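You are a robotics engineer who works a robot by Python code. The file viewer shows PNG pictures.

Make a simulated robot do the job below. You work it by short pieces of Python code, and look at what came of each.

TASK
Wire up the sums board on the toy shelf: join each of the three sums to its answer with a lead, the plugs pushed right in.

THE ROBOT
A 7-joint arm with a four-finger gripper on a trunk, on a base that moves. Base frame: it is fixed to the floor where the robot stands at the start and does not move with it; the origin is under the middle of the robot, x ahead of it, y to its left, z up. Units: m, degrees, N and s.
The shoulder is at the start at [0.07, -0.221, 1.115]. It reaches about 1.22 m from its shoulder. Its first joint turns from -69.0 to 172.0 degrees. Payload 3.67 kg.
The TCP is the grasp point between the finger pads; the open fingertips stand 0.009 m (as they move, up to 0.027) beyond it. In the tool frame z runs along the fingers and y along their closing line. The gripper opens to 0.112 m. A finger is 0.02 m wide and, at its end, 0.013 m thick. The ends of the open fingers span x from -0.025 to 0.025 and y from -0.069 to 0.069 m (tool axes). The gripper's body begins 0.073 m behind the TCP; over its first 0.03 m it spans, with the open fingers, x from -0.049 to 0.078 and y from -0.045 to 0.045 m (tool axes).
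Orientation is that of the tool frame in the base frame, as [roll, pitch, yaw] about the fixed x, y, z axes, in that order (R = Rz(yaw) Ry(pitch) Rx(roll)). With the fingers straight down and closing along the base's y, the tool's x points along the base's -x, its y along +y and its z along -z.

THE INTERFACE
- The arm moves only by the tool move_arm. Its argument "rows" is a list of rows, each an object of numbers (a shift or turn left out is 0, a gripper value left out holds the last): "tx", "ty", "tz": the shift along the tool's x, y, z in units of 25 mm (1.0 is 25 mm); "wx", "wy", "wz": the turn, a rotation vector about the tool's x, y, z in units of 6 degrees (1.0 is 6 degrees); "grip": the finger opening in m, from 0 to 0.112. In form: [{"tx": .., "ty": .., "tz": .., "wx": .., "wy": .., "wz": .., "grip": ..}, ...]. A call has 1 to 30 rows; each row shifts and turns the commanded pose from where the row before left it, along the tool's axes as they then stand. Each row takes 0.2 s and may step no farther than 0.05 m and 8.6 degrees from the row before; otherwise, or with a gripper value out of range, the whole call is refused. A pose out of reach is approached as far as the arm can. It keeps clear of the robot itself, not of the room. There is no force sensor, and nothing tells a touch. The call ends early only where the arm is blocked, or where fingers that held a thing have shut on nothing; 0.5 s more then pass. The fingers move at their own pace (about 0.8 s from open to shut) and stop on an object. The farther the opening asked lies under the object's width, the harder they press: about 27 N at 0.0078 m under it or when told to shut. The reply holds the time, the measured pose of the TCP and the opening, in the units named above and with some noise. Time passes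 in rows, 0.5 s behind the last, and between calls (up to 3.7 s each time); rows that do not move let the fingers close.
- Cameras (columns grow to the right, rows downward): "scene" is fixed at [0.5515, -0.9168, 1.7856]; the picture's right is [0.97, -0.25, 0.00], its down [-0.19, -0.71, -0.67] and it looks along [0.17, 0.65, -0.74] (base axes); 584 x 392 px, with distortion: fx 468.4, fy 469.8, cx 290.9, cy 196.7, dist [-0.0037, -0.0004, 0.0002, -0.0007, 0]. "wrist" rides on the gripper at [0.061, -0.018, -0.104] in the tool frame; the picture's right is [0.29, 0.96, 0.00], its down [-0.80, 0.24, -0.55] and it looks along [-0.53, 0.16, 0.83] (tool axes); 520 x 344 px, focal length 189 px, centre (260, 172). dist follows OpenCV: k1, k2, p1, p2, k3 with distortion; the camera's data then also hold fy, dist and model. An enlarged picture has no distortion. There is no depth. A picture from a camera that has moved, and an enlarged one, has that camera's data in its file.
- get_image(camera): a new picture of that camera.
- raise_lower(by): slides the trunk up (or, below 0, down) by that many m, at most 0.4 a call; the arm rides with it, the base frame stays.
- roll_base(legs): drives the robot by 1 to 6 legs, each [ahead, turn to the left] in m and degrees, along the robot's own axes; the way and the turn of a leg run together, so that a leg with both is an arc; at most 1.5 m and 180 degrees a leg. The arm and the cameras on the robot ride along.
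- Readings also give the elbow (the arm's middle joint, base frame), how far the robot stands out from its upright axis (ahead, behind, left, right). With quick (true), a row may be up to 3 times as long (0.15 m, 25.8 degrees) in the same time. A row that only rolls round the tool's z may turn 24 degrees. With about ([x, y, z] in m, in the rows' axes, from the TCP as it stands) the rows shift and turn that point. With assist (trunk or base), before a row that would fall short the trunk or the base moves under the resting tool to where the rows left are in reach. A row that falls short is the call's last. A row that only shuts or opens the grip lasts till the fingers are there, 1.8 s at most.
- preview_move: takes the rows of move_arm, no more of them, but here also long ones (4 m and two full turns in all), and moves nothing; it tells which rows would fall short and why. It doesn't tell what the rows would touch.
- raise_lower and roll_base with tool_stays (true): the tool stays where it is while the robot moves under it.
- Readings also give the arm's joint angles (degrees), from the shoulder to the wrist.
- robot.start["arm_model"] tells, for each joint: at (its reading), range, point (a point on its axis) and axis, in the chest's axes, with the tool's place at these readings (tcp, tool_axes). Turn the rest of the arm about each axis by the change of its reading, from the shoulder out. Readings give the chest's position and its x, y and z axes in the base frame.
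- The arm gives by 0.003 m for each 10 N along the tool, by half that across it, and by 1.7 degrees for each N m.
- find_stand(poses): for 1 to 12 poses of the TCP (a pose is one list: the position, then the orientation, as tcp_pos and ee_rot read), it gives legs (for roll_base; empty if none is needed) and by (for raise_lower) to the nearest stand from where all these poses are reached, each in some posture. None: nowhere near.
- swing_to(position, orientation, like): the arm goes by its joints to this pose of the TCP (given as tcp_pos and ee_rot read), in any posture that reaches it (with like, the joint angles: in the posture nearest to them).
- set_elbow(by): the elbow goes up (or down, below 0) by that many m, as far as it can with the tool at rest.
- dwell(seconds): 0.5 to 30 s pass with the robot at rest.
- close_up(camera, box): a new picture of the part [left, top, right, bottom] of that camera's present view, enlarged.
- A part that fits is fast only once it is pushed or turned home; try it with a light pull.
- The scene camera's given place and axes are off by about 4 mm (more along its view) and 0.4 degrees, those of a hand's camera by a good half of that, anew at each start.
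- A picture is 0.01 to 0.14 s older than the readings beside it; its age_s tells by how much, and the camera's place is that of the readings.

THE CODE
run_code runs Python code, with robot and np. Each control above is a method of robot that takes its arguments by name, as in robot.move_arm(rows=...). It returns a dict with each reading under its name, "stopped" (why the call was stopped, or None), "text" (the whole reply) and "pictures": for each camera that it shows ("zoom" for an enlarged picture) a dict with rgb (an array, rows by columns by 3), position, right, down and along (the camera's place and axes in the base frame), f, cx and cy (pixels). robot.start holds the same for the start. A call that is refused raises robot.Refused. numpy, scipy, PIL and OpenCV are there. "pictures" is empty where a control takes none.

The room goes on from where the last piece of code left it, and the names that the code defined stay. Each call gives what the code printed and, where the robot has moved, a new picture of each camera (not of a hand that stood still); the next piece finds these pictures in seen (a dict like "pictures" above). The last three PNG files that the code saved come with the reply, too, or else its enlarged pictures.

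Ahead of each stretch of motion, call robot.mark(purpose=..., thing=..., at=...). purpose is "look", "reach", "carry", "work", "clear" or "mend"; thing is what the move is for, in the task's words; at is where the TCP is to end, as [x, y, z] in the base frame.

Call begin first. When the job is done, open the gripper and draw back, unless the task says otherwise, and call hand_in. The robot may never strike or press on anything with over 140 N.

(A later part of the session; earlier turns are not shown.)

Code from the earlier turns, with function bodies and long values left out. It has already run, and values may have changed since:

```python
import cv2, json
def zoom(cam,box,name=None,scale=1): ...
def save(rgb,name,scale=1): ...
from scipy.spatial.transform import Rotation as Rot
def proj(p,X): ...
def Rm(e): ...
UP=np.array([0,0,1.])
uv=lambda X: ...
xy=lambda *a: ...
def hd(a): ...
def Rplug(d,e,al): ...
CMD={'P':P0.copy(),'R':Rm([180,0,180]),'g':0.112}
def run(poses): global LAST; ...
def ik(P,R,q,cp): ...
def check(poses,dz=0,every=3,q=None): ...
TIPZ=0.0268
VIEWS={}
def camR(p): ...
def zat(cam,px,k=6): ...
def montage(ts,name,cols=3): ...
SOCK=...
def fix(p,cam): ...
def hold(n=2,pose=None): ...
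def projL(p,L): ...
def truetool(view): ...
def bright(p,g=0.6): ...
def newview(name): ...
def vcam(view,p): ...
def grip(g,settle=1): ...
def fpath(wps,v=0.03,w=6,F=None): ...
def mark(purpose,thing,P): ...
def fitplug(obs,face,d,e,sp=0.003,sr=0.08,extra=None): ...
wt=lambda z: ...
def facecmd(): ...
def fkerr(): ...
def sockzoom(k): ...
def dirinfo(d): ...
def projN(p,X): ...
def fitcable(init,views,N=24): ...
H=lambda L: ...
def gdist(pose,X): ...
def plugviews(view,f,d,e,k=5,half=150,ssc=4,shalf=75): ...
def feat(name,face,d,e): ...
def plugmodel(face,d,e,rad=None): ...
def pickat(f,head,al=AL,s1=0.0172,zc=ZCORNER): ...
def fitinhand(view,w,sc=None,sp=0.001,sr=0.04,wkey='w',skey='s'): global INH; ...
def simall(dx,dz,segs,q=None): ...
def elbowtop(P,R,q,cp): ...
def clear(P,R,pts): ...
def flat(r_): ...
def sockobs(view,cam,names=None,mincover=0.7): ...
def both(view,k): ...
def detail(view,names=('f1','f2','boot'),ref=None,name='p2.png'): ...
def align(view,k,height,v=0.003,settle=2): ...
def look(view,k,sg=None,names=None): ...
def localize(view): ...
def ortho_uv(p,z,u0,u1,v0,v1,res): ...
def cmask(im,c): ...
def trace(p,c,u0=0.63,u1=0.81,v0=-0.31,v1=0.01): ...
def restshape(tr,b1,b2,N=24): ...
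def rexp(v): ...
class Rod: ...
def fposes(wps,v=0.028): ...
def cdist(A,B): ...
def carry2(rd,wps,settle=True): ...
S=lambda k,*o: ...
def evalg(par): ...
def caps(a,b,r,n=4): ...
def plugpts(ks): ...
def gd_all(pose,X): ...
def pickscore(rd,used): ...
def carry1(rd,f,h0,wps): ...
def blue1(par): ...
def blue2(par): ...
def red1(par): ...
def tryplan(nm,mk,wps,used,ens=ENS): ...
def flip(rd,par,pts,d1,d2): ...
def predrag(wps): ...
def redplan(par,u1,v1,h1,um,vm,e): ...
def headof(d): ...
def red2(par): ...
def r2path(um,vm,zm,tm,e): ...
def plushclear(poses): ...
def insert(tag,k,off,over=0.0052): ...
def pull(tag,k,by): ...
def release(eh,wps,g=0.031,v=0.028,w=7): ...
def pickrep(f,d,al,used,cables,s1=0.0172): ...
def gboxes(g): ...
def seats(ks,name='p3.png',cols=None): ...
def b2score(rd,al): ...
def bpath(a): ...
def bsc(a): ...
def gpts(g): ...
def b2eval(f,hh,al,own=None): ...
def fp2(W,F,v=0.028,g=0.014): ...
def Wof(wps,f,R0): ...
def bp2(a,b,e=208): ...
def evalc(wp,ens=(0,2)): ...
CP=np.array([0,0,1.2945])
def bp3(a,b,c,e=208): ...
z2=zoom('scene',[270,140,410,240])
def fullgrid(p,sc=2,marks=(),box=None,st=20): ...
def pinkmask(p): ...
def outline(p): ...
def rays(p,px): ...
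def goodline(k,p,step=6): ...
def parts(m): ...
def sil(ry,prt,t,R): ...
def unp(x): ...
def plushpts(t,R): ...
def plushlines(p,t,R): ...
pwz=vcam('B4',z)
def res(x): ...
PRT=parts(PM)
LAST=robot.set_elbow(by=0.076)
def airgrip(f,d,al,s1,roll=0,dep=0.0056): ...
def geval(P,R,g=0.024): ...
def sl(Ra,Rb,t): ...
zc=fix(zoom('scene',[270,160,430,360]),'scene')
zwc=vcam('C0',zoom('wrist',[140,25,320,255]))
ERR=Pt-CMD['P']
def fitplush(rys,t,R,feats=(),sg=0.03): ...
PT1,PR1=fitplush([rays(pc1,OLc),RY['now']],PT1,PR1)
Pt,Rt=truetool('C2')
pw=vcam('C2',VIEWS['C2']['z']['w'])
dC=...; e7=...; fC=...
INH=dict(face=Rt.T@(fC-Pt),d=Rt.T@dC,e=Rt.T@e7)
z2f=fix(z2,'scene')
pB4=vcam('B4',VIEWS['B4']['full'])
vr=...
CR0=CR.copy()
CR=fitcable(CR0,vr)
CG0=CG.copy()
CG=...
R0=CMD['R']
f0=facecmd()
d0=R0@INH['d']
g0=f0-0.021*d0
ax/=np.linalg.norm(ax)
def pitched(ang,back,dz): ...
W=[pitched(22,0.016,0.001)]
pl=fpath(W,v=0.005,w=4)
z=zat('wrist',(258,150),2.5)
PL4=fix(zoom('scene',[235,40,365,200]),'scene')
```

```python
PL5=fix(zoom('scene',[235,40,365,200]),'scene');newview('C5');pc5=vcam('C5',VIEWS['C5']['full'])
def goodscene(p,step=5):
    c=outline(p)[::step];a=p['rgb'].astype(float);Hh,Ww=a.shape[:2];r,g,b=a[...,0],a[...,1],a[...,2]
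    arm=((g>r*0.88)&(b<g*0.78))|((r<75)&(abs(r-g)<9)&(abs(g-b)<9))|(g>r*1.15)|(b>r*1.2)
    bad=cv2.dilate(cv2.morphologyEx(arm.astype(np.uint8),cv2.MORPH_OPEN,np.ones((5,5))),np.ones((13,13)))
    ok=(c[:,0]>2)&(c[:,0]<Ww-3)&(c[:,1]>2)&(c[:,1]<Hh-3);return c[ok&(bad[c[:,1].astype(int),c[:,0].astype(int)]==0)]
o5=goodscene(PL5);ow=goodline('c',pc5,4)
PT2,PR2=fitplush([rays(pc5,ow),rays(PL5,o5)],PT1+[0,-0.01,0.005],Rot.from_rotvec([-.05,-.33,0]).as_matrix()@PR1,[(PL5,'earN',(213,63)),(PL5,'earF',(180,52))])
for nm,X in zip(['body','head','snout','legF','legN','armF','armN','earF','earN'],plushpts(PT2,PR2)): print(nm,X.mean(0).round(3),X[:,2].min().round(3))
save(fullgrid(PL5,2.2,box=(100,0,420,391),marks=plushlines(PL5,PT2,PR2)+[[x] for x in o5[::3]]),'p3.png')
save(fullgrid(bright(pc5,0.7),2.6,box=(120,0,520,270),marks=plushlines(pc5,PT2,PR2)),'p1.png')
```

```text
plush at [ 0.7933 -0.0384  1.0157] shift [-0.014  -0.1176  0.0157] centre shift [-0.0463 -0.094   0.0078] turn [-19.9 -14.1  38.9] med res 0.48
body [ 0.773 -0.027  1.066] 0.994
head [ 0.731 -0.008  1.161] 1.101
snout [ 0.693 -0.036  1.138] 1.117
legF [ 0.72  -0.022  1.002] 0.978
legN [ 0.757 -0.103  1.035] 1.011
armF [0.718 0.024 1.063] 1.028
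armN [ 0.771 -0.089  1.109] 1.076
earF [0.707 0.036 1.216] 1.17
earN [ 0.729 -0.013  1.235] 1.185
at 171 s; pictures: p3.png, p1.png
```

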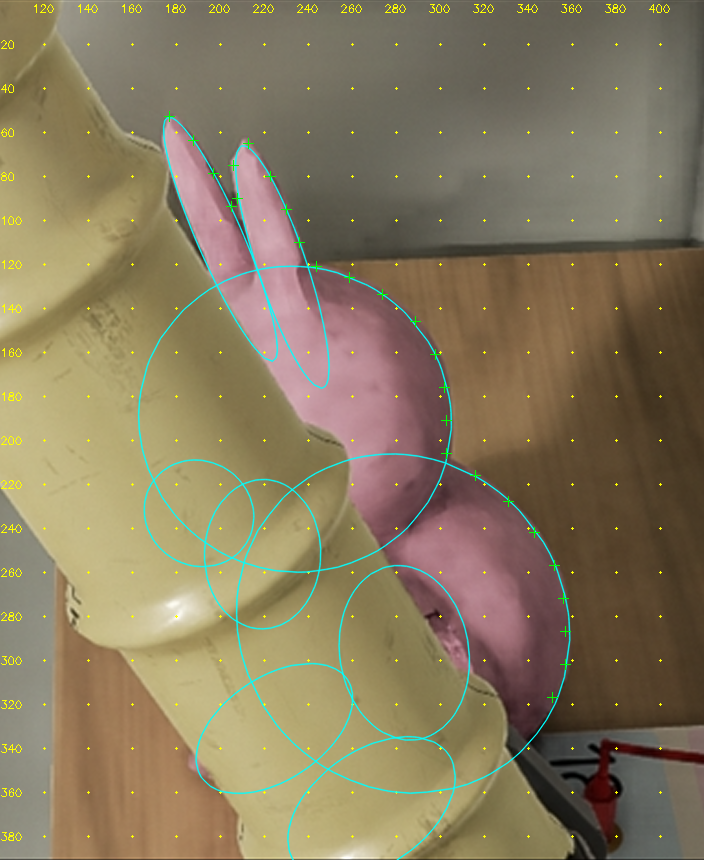

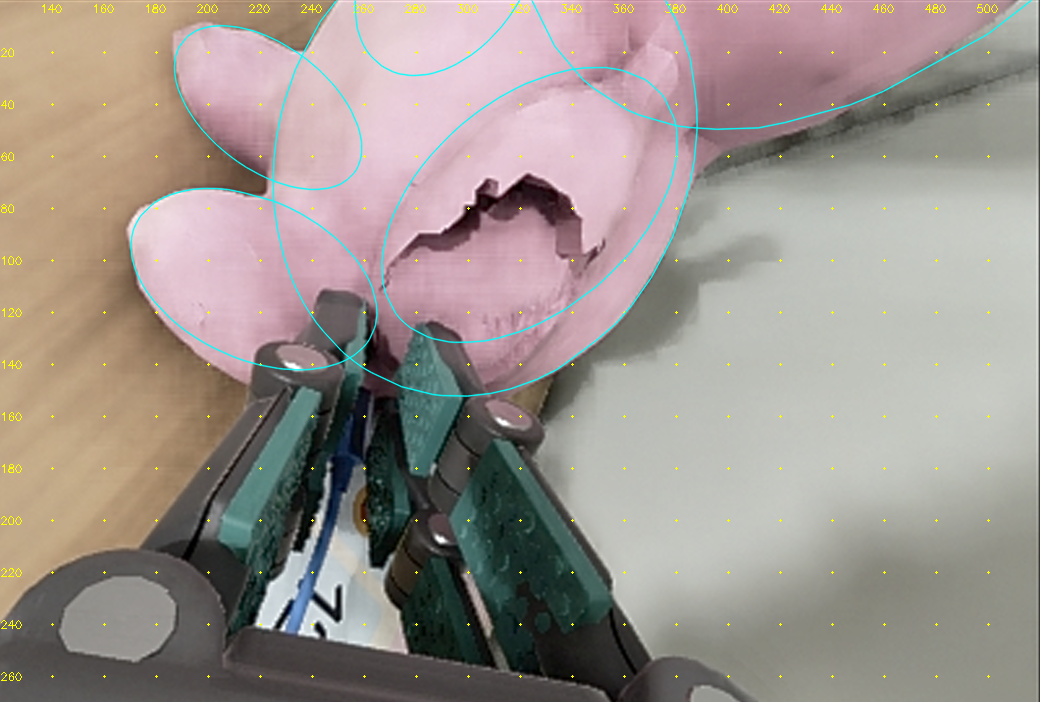

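```python
tipT=INH['face']+0.0135*INH['d']
for vv,t,R in(('C3',PT1,PR1),('C5',PT2,PR2)):
    Pt,Rt=truetool(vv);print(vv,'tip',uv(Pt+Rt@tipT),'in plush',R.T@(uv(Pt+Rt@tipT)-t),'dir',R.T@uv(Rt@INH['d']),'+x tips',[ (R.T@(uv(Pt+Rt@[0.025,y,TIPZ])-t)).round(3) for y in(-.013,.013)],'corner',R.T@(np.array([.812,-.057,1.029])-t),'up',R[:,2],'down in plush',-R[2])
    x=R.T@(uv(Pt+Rt@tipT)-t);print('   ',[round(float(np.linalg.norm((x-c)@Q/a)),2) for c,a,Q in PRT])
print(np.degrees(Rot.from_matrix(PR2@PR1.T).as_rotvec()))
rs=[robot.get_image(camera='wrist') for _ in range(8)]
print(rs[0].keys())
if 'tcp_pos' in rs[0]:
    print((uv(np.mean([r['tcp_pos'] for r in rs],0)-CMD['P'])*1000).round(1),np.mean([np.degrees(Rot.from_matrix(CMD['R'].T@Rm(r['ee_rot'])).as_rotvec()) for r in rs],0))
z=zat('wrist',(262,148),6);save(fullgrid(bright(z,0.45),2.2),'p1.png')
z=zat('wrist',(205,60),3);save(fullgrid(bright(z,0.8),2.2),'p2.png')
```

```text
C3 tip [ 0.7967 -0.0801  1.054 ] in plush [-0.0132 -0.0711  0.0283] dir [0.0082 0.9417 0.3365] +x tips [array([-0.05 , -0.093,  0.046]), array([-0.029, -0.099,  0.062])] corner [ 0.0066 -0.0452  0.0101] up [-0.0356  0.2742  0.961 ] down in plush [ 0.0174  0.276  -0.961 ]
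    [1.01, 2.47, 6.77, 4.88, 1.58, 7.0, 1.69, 7.34, 6.56]
C5 tip [ 0.7991 -0.0971  1.0425] in plush [-0.0177 -0.0615  0.0098] dir [ 0.2244  0.9743 -0.022 ] +x tips [array([-0.048, -0.07 ,  0.044]), array([-0.024, -0.075,  0.054])] corner [ 0.0097 -0.0278  0.002 ] up [-0.3243  0.22    0.92  ] down in plush [-0.1898  0.3428 -0.92  ]
    [1.05, 2.71, 7.38, 4.5, 1.2, 6.79, 2.24, 6.9, 6.45]
[ -0.0891 -12.77    17.5277]
dict_keys(['stopped', 'text', 'taken', 'pictures'])
at 177 s; pictures: p1.png, p2.png
```

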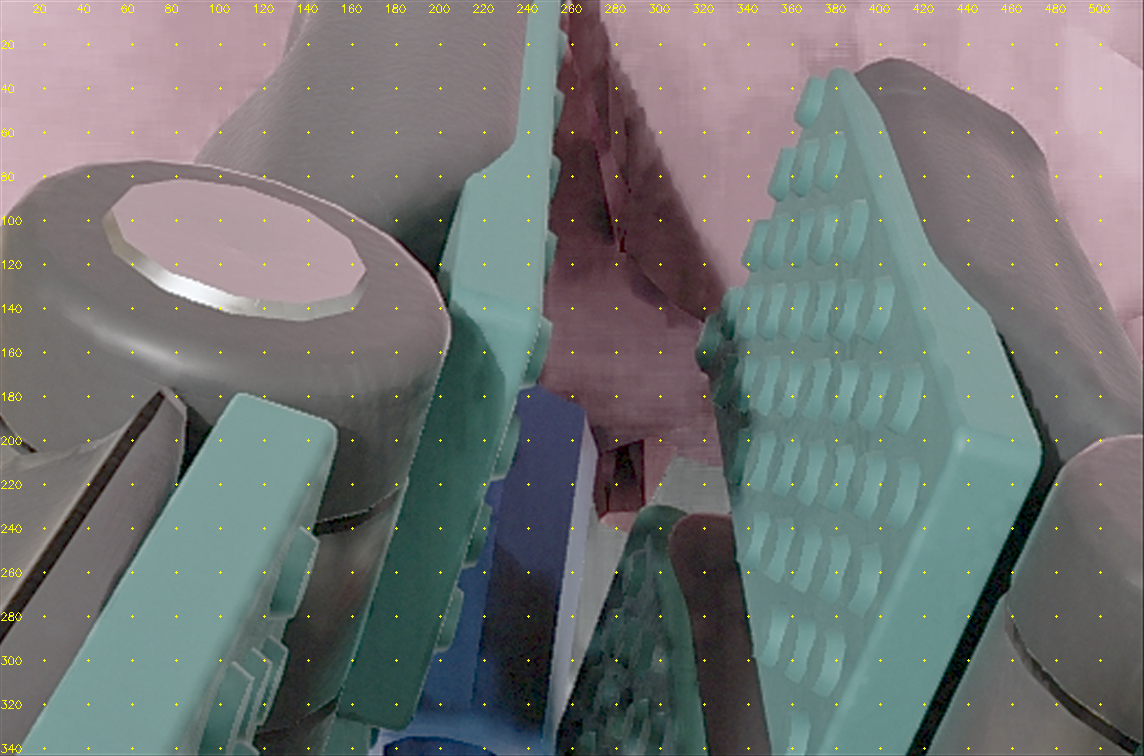

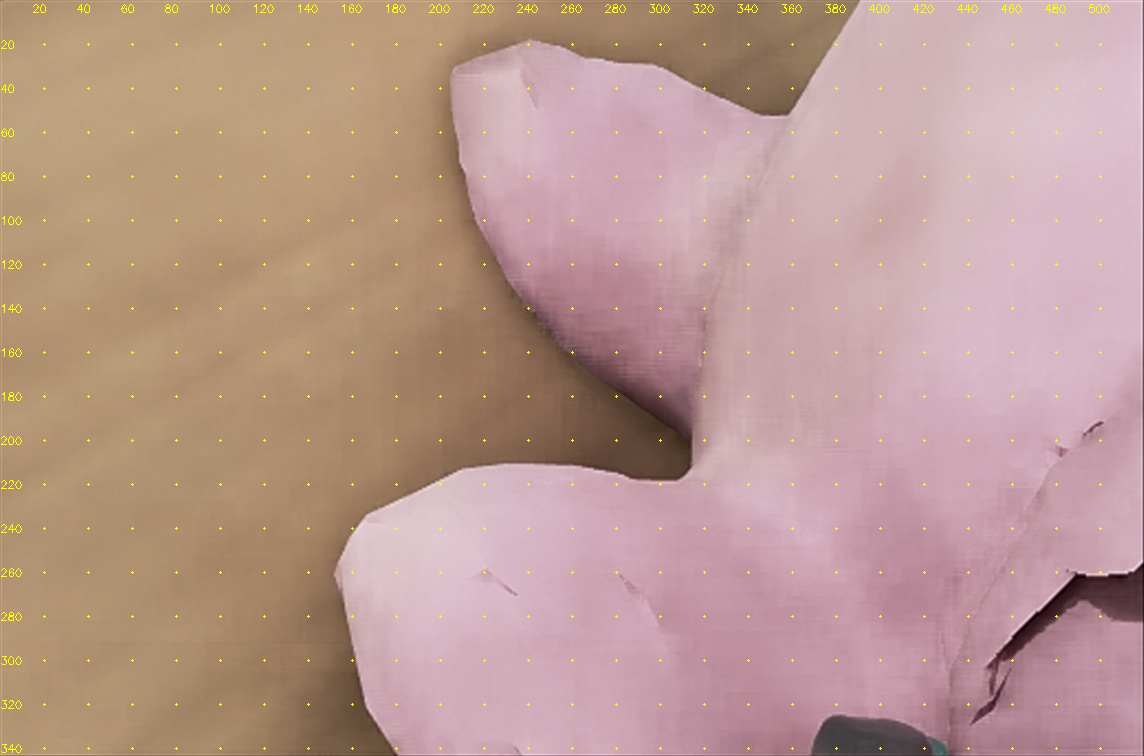

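```python
def tippose(u,v,z,head,pitch,roll):
    p=np.radians(pitch);d=hd(head)*np.cos(p)-UP*np.sin(p);e=UP-d*d[2];e/=np.linalg.norm(e);e=Rot.from_rotvec(d*np.radians(roll)).apply(e)
    return (xy(u,v,z)-ERR,Rplug(d,e,69.7))
def tipcheck(pl):
    q=np.array(LAST['joint angles'])
    for P,R,g in pl:
        q,pts,e=ik(P,R,q,CP);ge=geval(P+ERR,R,max(g,0.0145));ge[0].pop('plush')
        print(uv(P+ERR+R@tipT).round(3),'span %.3f'%np.linalg.norm(P+ERR+R@(INH['face']-0.036*INH['d'])-SOCK['13']-[0,0,.036]),ge[0],ge[1],'post',clear(P+ERR,R,pts)['post'],g)
pl=fpath([tippose(0.791,-0.0845,1.052,11,0,-36),tippose(0.775,-0.088,1.05,12,0,-30)],v=0.005,w=4,F=tipT);tipcheck(pl)
```

```text
[ 0.8   -0.095  1.044] span 0.317 {'board': 0.019, 'plugs': 0.016, 'green': 0.041, 'red': 0.023} [ 0.779 -0.324  1.198] post 0.057 0.005
[ 0.799 -0.091  1.047] span 0.319 {'board': 0.02, 'plugs': 0.017, 'green': 0.032, 'red': 0.023} [ 0.78  -0.329  1.187] post 0.053 0.005
[ 0.797 -0.088  1.049] span 0.322 {'board': 0.022, 'plugs': 0.018, 'green': 0.024, 'red': 0.025} [ 0.781 -0.334  1.175] post 0.049 0.005
[ 0.795 -0.086  1.051] span 0.324 {'board': 0.022, 'plugs': 0.02, 'green': 0.017, 'red': 0.027} [ 0.781 -0.339  1.162] post 0.044 0.005
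[ 0.793 -0.085  1.052] span 0.325 {'board': 0.022, 'plugs': 0.022, 'green': 0.014, 'red': 0.029} [ 0.78  -0.344  1.148] post 0.038 0.005
[ 0.79  -0.085  1.052] span 0.326 {'board': 0.022, 'plugs': 0.024, 'green': 0.013, 'red': 0.031} [ 0.78  -0.348  1.137] post 0.033 0.005
[ 0.787 -0.085  1.052] span 0.326 {'board': 0.024, 'plugs': 0.027, 'green': 0.013, 'red': 0.034} [ 0.78  -0.347  1.138] post 0.033 0.005
[ 0.783 -0.086  1.052] span 0.326 {'board': 0.026, 'plugs': 0.031, 'green': 0.014, 'red': 0.038} [ 0.779 -0.348  1.14 ] post 0.034 0.005
[ 0.778 -0.087  1.051] span 0.326 {'board': 0.028, 'plugs': 0.035, 'green': 0.015, 'red': 0.043} [ 0.778 -0.349  1.14 ] post 0.033 0.005
[ 0.775 -0.088  1.05 ] span 0.326 {'board': 0.028, 'plugs': 0.036, 'green': 0.016, 'red': 0.045} [ 0.777 -0.35   1.14 ] post 0.033 0.005
at 177 s; pictures: none, as the robot has not moved
```

```python
def plushlook(view,t,R,socks=None):
    newview(view);VIEWS[view]['sg']=np.array([.002]*3+[.003]*3)
    ps=fix(zoom('scene',[235,25,375,205]),'scene');VIEWS[view]['z']['pl']=ps;pc=vcam(view,VIEWS[view]['full']);os_=goodscene(ps)
    t,R=fitplush([rays(pc,goodline('c',pc,4)),rays(ps,os_)],t,R)
    print('up',R[:,2],'yaw',np.degrees(np.arctan2(R[1,0],R[0,0])).round(1),[(nm,X.mean(0).round(3).tolist(),X[:,2].min().round(3).item()) for nm,X in zip(['body','head','snout','legF','legN'],plushpts(t,R)) if nm!='snout'])
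    save(fullgrid(ps,2.2,box=(100,0,420,391),marks=plushlines(ps,t,R)),'p3.png');save(fullgrid(bright(pc,0.8),2.4,box=(60,0,520,270),marks=plushlines(pc,t,R)),'p1.png')
    return t,R
mark('mend','plush toy caught on the blue plug',pl[-1][0])
run(pl+hold(1,pl[-1]));fkerr()
PT3,PR3=plushlook('C6',(PT1+PT2)/2,sl(PR1,PR2,0.4))
Pt,Rt=truetool('C6');print('tip',uv(Pt+Rt@tipT),'in plush',PR3.T@(uv(Pt+Rt@tipT)-PT3),'corner',PR3.T@(np.array([.812,-.057,1.029])-PT3))
z=zat('wrist',(260,155),4);save(fullgrid(bright(z,0.5),2),'p2.png')
```

```text
stopped: None | uvz [ 0.7721 -0.1401  1.0757] err mm [-1.4  0.3  2.9] rot err [ 0.38  0.34 -0.11] gap 0.0138
   q [127.0, 19.1, -12.8, 99.5, 69.3, -79.5, -6.7] elbow [ 0.5442 -0.3058  1.56  ] chest [0.0006, -0.0009, 1.2948]
   fk-cmd mm [-2.1  0.3  1.7] [ 0.3   0.27 -0.19]
plush at [ 0.7836 -0.0506  1.0179] shift [-0.0238 -0.1298  0.0179] centre shift [-0.0462 -0.0726 -0.0021] turn [-38.2  -3.8  31.8] med res 0.43
up [-0.2258  0.5563  0.7997] yaw 20.7 [('body', [0.769, -0.02, 1.062], 0.989), ('head', [0.736, 0.035, 1.146], 1.083), ('legF', [0.713, -0.027, 1.0], 0.977), ('legN', [0.739, -0.098, 1.057], 1.034)]
tip [ 0.7753 -0.0894  1.0497] in plush [-0.0209 -0.0461  0.0057] corner [ 0.0245 -0.0192 -0.0011]
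at 180 s; pictures: scene, wrist, p3.png, p1.png, p2.png
```

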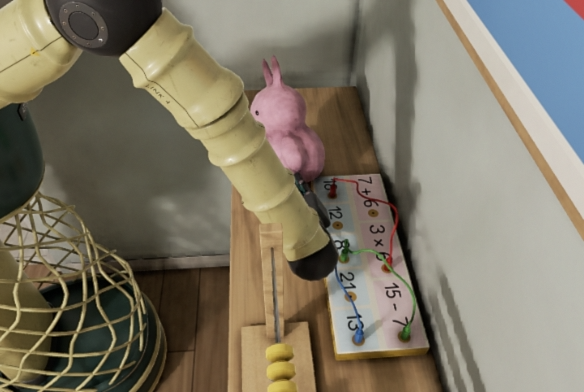

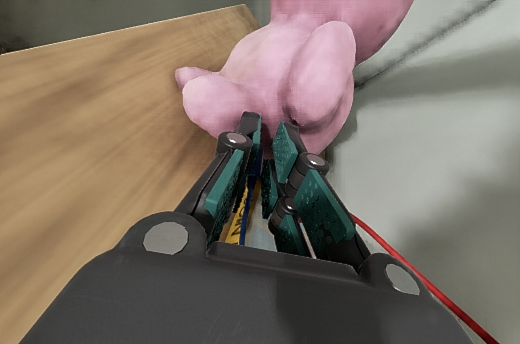

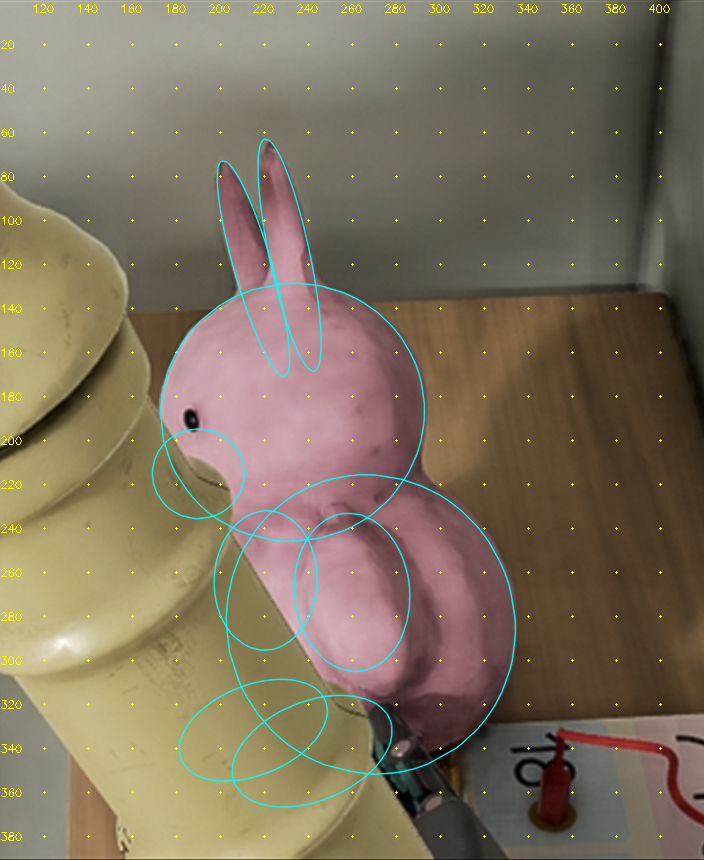

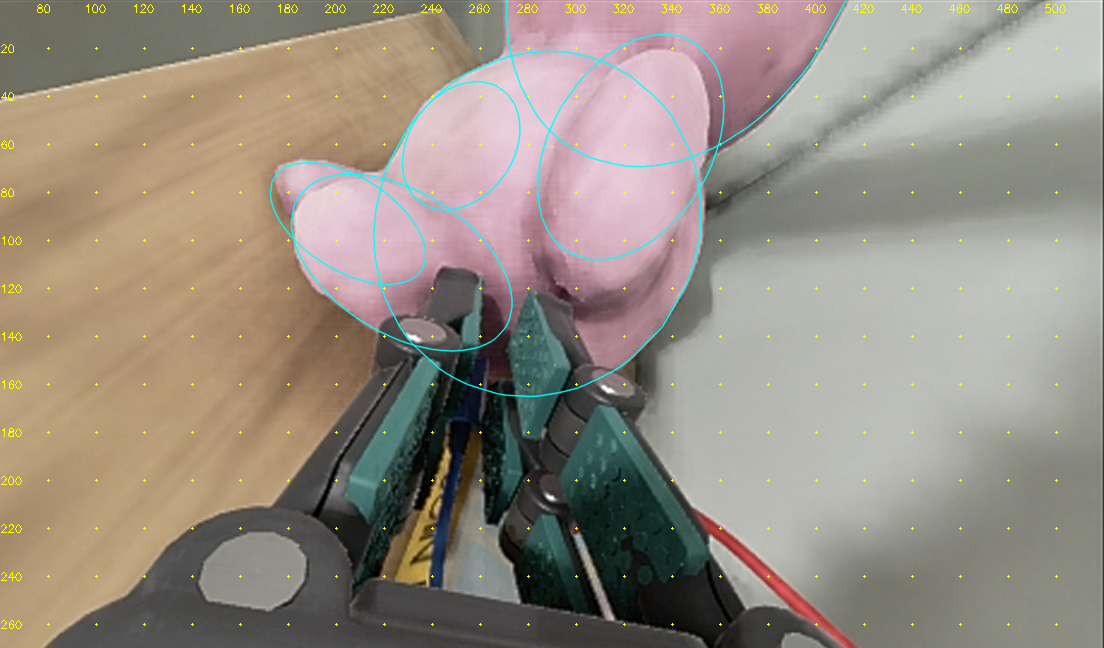

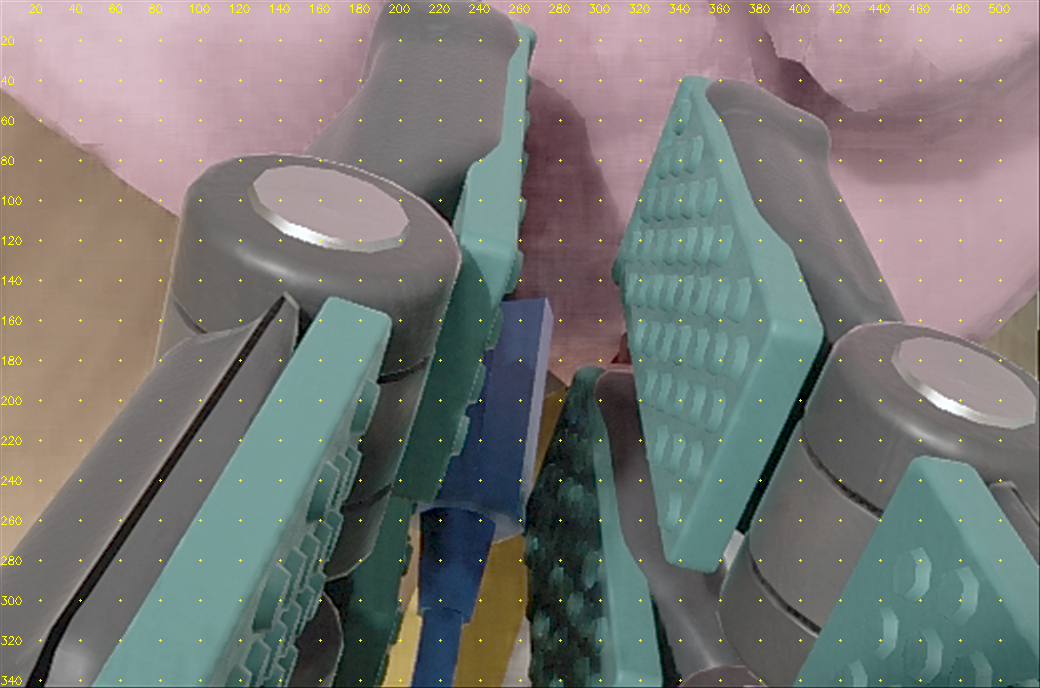

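```python
W3=[tippose(0.768,-0.095,1.038,13,1,-27),tippose(0.755,-0.100,1.030,15,2,-23),tippose(0.738,-0.105,1.02,18,3,-18),tippose(0.727,-0.109,1.014,20,4,-14)]
pl=fpath(W3,v=0.006,w=3,F=tipT);tipcheck(pl)
PT3,PR3=plushlook('C6b',PT3,PR3)
```

```text
[ 0.774 -0.09   1.047] span 0.324 {'board': 0.026, 'plugs': 0.035, 'green': 0.015, 'red': 0.047} [ 0.778 -0.351  1.139] post 0.032 0.005
[ 0.772 -0.092  1.043] span 0.323 {'board': 0.023, 'plugs': 0.033, 'green': 0.015, 'red': 0.05} [ 0.779 -0.352  1.137] post 0.031 0.005
[ 0.768 -0.095  1.038] span 0.321 {'board': 0.021, 'plugs': 0.031, 'green': 0.015, 'red': 0.054} [ 0.779 -0.354  1.136] post 0.031 0.005
[ 0.764 -0.097  1.035] span 0.320 {'board': 0.022, 'plugs': 0.03, 'green': 0.014, 'red': 0.059} [ 0.78  -0.354  1.135] post 0.031 0.005
[ 0.759 -0.099  1.032] span 0.320 {'board': 0.025, 'plugs': 0.03, 'green': 0.013, 'red': 0.064} [ 0.781 -0.355  1.135] post 0.031 0.005
[ 0.754 -0.1    1.03 ] span 0.320 {'board': 0.024, 'plugs': 0.03, 'green': 0.013, 'red': 0.07} [ 0.781 -0.355  1.135] post 0.032 0.005
[ 0.749 -0.102  1.027] span 0.320 {'board': 0.023, 'plugs': 0.029, 'green': 0.012, 'red': 0.074} [ 0.782 -0.354  1.134] post 0.033 0.005
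[ 0.744 -0.103  1.024] span 0.321 {'board': 0.022, 'plugs': 0.029, 'green': 0.01, 'red': 0.077} [ 0.783 -0.354  1.134] post 0.035 0.005
[ 0.739 -0.105  1.021] span 0.321 {'board': 0.021, 'plugs': 0.029, 'green': 0.009, 'red': 0.081} [ 0.785 -0.354  1.133] post 0.036 0.005
[ 0.734 -0.106  1.018] span 0.321 {'board': 0.022, 'plugs': 0.029, 'green': 0.008, 'red': 0.084} [ 0.786 -0.353  1.133] post 0.037 0.005
[ 0.729 -0.108  1.015] span 0.322 {'board': 0.023, 'plugs': 0.028, 'green': 0.006, 'red': 0.087} [ 0.788 -0.352  1.133] post 0.039 0.005
[ 0.727 -0.109  1.014] span 0.322 {'board': 0.023, 'plugs': 0.028, 'green': 0.005, 'red': 0.088} [ 0.788 -0.351  1.133] post 0.04 0.005
plush at [ 0.7837 -0.0508  1.0179] shift [-0.0237 -0.13    0.0179] centre shift [-0.0461 -0.0728 -0.0021] turn [-38.1  -3.8  31.8] med res 0.42
up [-0.2262  0.5561  0.7997] yaw 20.6 [('body', [0.769, -0.02, 1.062], 0.989), ('head', [0.736, 0.035, 1.146], 1.083), ('legF', [0.713, -0.027, 1.0], 0.977), ('legN', [0.739, -0.098, 1.057], 1.034)]
at 180 s; pictures: p3.png, p1.png
```

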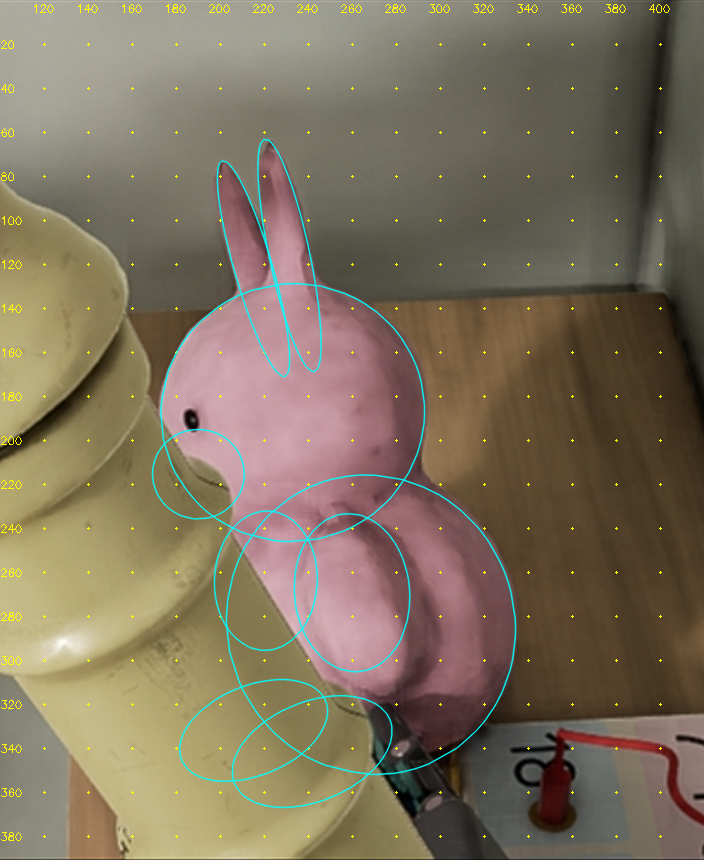

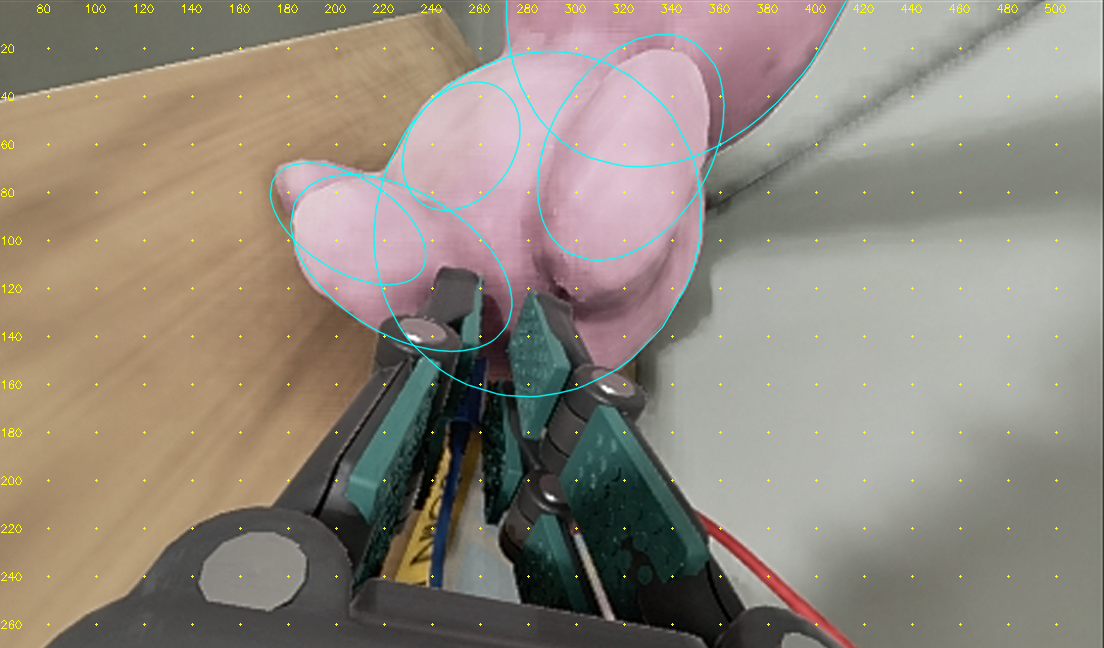

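```python
pl=fpath(W3[:2],v=0.006,w=3,F=tipT)
mark('mend','plush toy caught on the blue plug',pl[-1][0])
run(pl+hold(1,pl[-1]));fkerr()
def tiprep(view,t,R):
    Pt,Rt=truetool(view);print('tip',uv(Pt+Rt@tipT),'in plush',R.T@(uv(Pt+Rt@tipT)-t),'corner',R.T@(np.array([.812,-.057,1.029])-t))
    z=zat('wrist',(260,155),4);VIEWS[view]['z']['t']=z;save(fullgrid(bright(z,0.5),2),'p2.png')
PT4,PR4=plushlook('C7',PT3+[-0.01,-0.003,-0.008],Rot.from_rotvec([0.25,0,-0.15]).as_matrix()@PR3);tiprep('C7',PT4,PR4)
```

```text
stopped: None | uvz [ 0.7563 -0.1496  1.0556] err mm [-2.5  1.2 -0.4] rot err [ 0.12 -0.11  0.11] gap 0.0138
   q [125.7, 16.8, -15.2, 99.0, 66.0, -81.2, -1.5] elbow [ 0.5509 -0.2888  1.5557] chest [0.0006, 0.0001, 1.2949]
   fk-cmd mm [-3.6  0.8  0.8] [ 0.11 -0.08  0.14]
plush at [ 0.7764 -0.0597  1.0184] shift [-0.031  -0.139   0.0184] centre shift [-0.0574 -0.085  -0.0007] turn [-37.   -5.9  34.6] med res 0.51
up [-0.2656  0.5239  0.8093] yaw 23.9 [('body', [0.76, -0.031, 1.063], 0.99), ('head', [0.723, 0.02, 1.148], 1.085), ('legF', [0.705, -0.04, 1.001], 0.977), ('legN', [0.734, -0.111, 1.056], 1.033)]
tip [ 0.7549 -0.1013  1.0291] in plush [-0.036  -0.0308 -0.0073] corner [ 0.0341 -0.0152  0.0006]
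at 182 s; pictures: scene, wrist, p3.png, p1.png, p2.png
```

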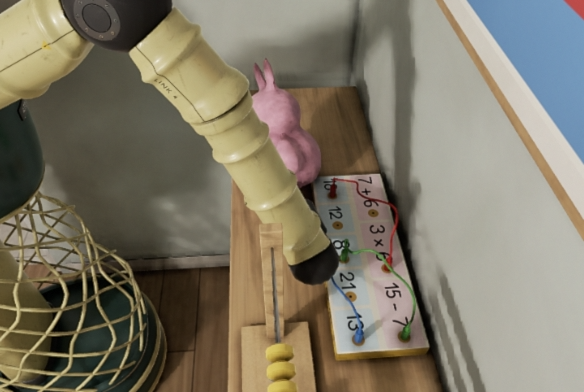

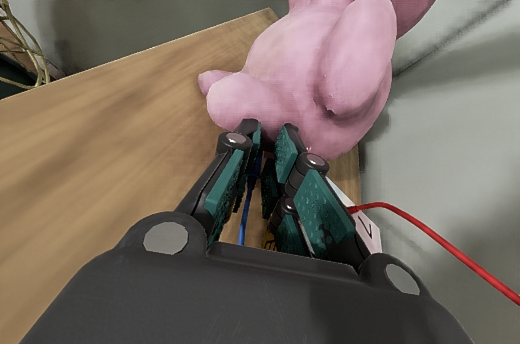

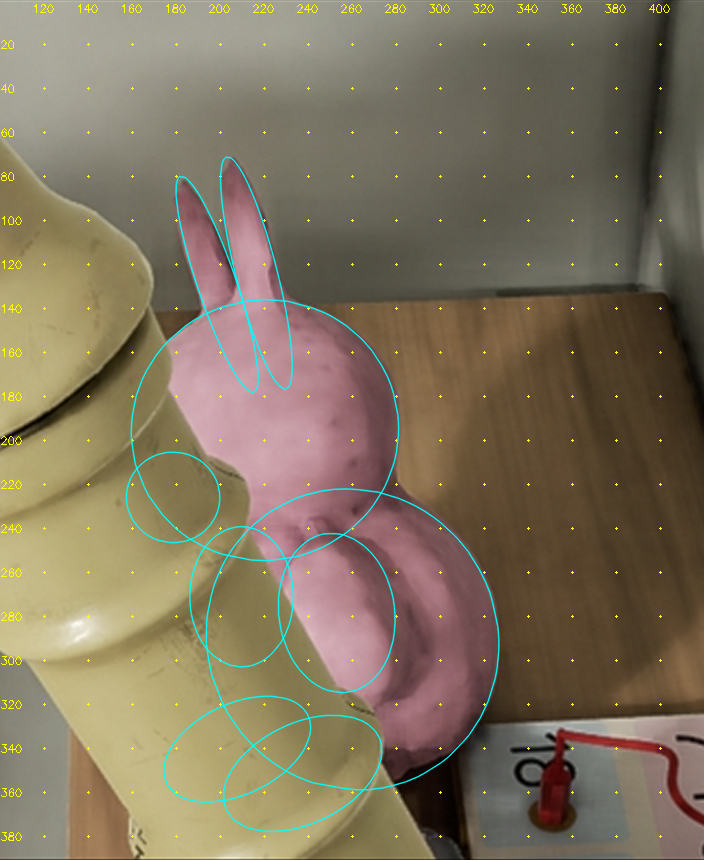

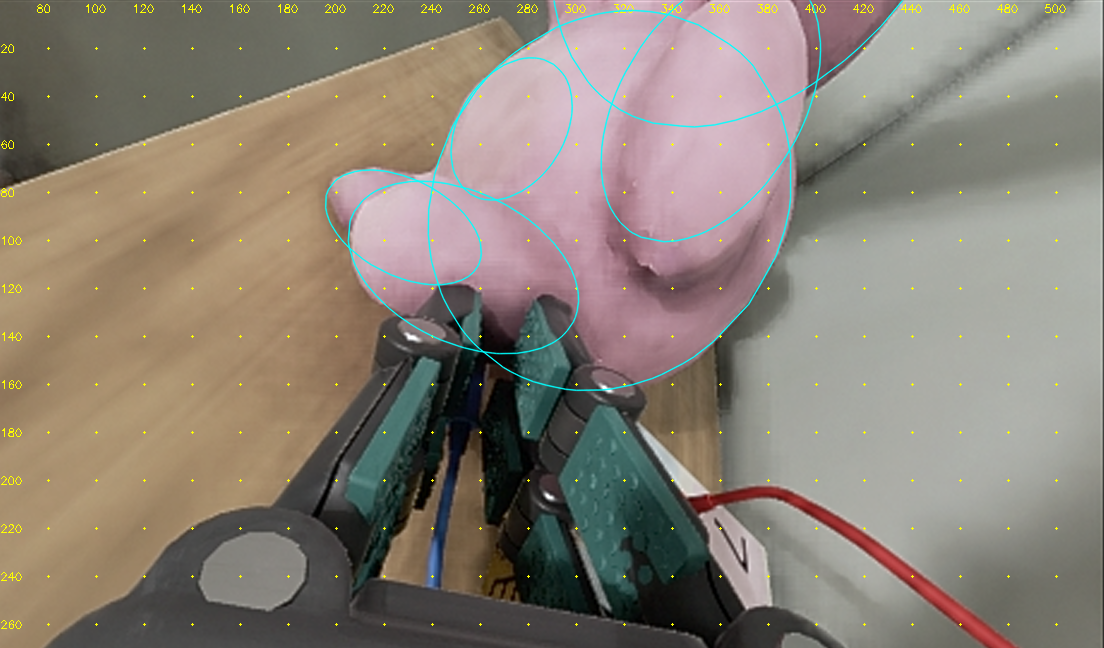

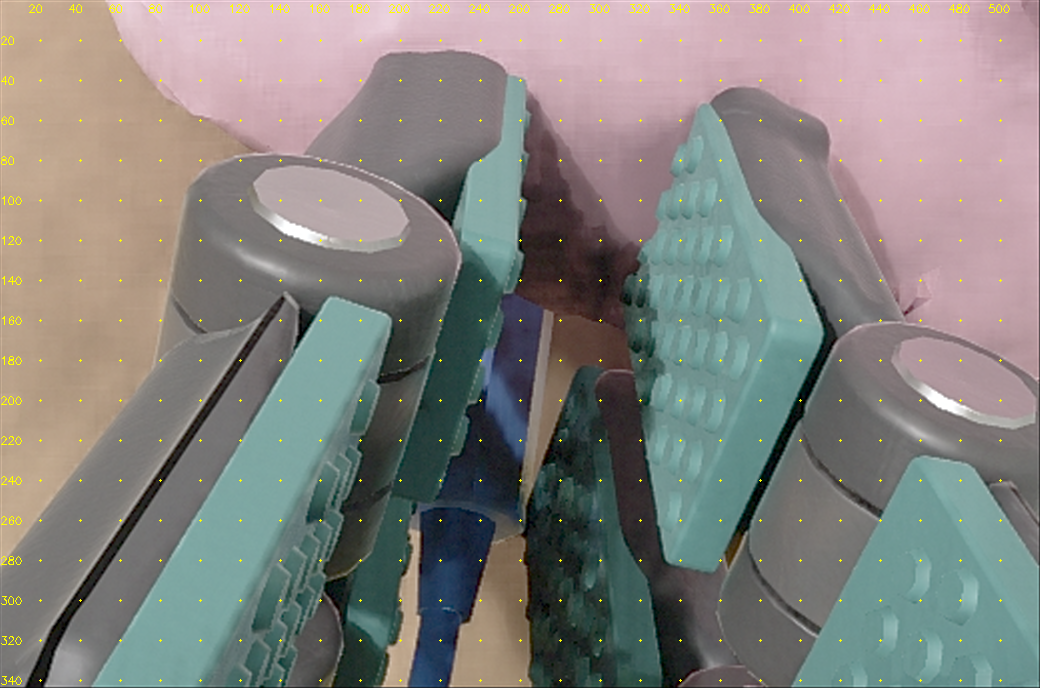

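```python
zd=zat('wrist',(256,170),6);VIEWS['C7']['z']['d']=zd
ims=[]
for zz in (VIEWS['C3']['z']['d'],VIEWS['C4']['z']['d'],zd):
    pf=bright(wt(zz),0.42);ims.append(fullgrid(pf,3,box=(185,0,335,344)))
montage(ims,'p1.png',3)
z=zat('scene',(300,185),6);save(fullgrid(bright(fix(z,'scene'),0.55),2.5,box=(130,60,480,330)),'p2.png')
```

```text
at 182 s; pictures: p1.png, p2.png
```

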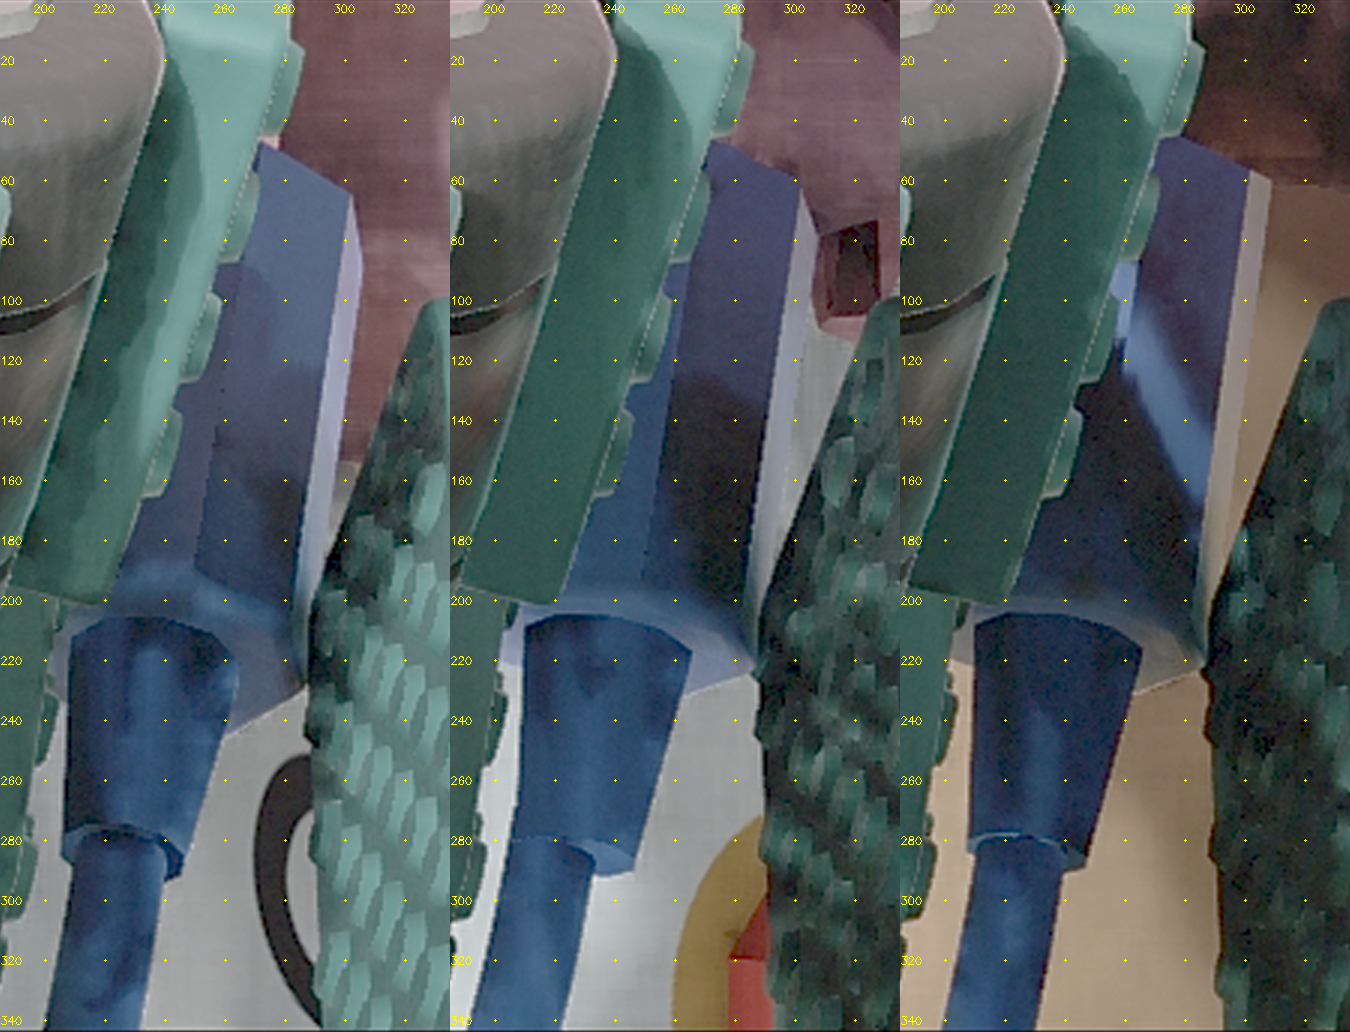

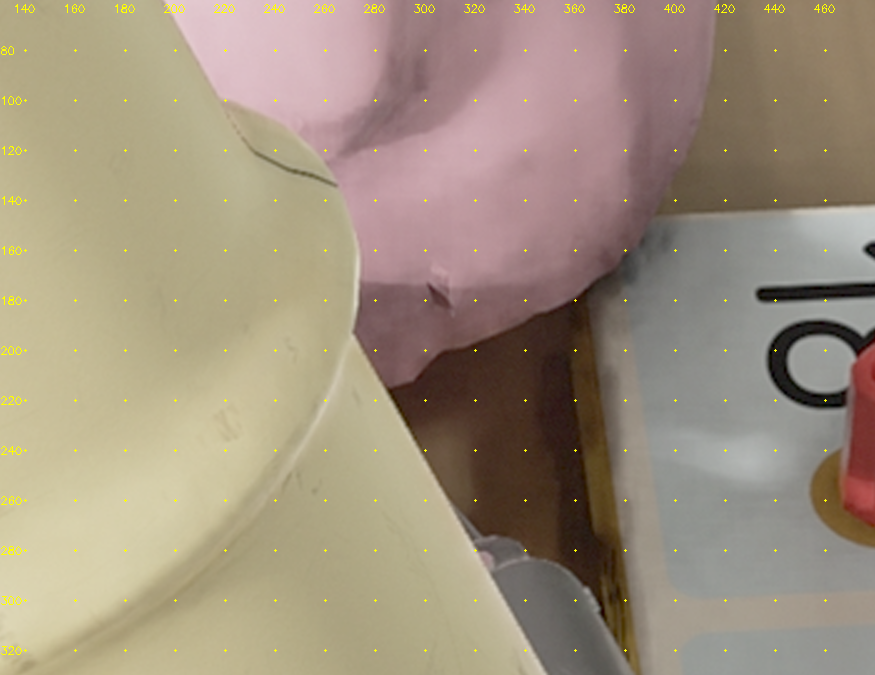

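```python
ims=[];INH_C3=dict(INH)
def pivoted(I,ang,dx=0,dz=0,s=0.0225):
    Rp=Rot.from_rotvec([0,np.radians(ang),0]).as_matrix();c=I['face']-s*I['d']+[dx,0,dz];return dict(face=c+s*Rp@I['d'],d=Rp@I['d'],e=Rp@I['e'])
for zz,I in ((VIEWS['C3']['z']['d'],INH_C3),(zd,pivoted(INH_C3,15)),(zd,pivoted(INH_C3,21))):
    pf=bright(wt(zz),0.42);L=projL(pf,plugmodel(I['face'],I['d'],I['e']));ims.append(fullgrid(pf,4.5,box=(195,175,300,305),marks=L))
    print({n:proj(pf,feat(n,I['face'],I['d'],I['e'])).round(1).tolist() for n in('f1','f2','r0','r1','r2','r3','boot')})
for zz in (VIEWS['C3']['z']['d'],zd,VIEWS['C4']['z']['d']): ims.append(fullgrid(bright(wt(zz),0.35),4.5,box=(195,175,300,305)))
montage(ims,'p1.png',3)
```

```text
{'f1': [301.9, 64.4], 'f2': [306.3, 88.9], 'r0': [250.6, 187.5], 'r1': [282.8, 204.8], 'r2': [288.1, 227.9], 'r3': [265.1, 243.1], 'boot': [227.4, 286.3]}
{'f1': [312.2, 49.1], 'f2': [317.4, 67.7], 'r0': [247.4, 201.8], 'r1': [280.2, 215.6], 'r2': [286.8, 230.2], 'r3': [265.3, 237.1], 'boot': [221.6, 296.3]}
{'f1': [315.8, 45.6], 'f2': [321.6, 61.5], 'r0': [246.0, 207.5], 'r1': [279.1, 219.8], 'r2': [286.3, 230.8], 'r3': [265.5, 234.2], 'boot': [219.8, 298.4]}
at 182 s; pictures: p1.png
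```

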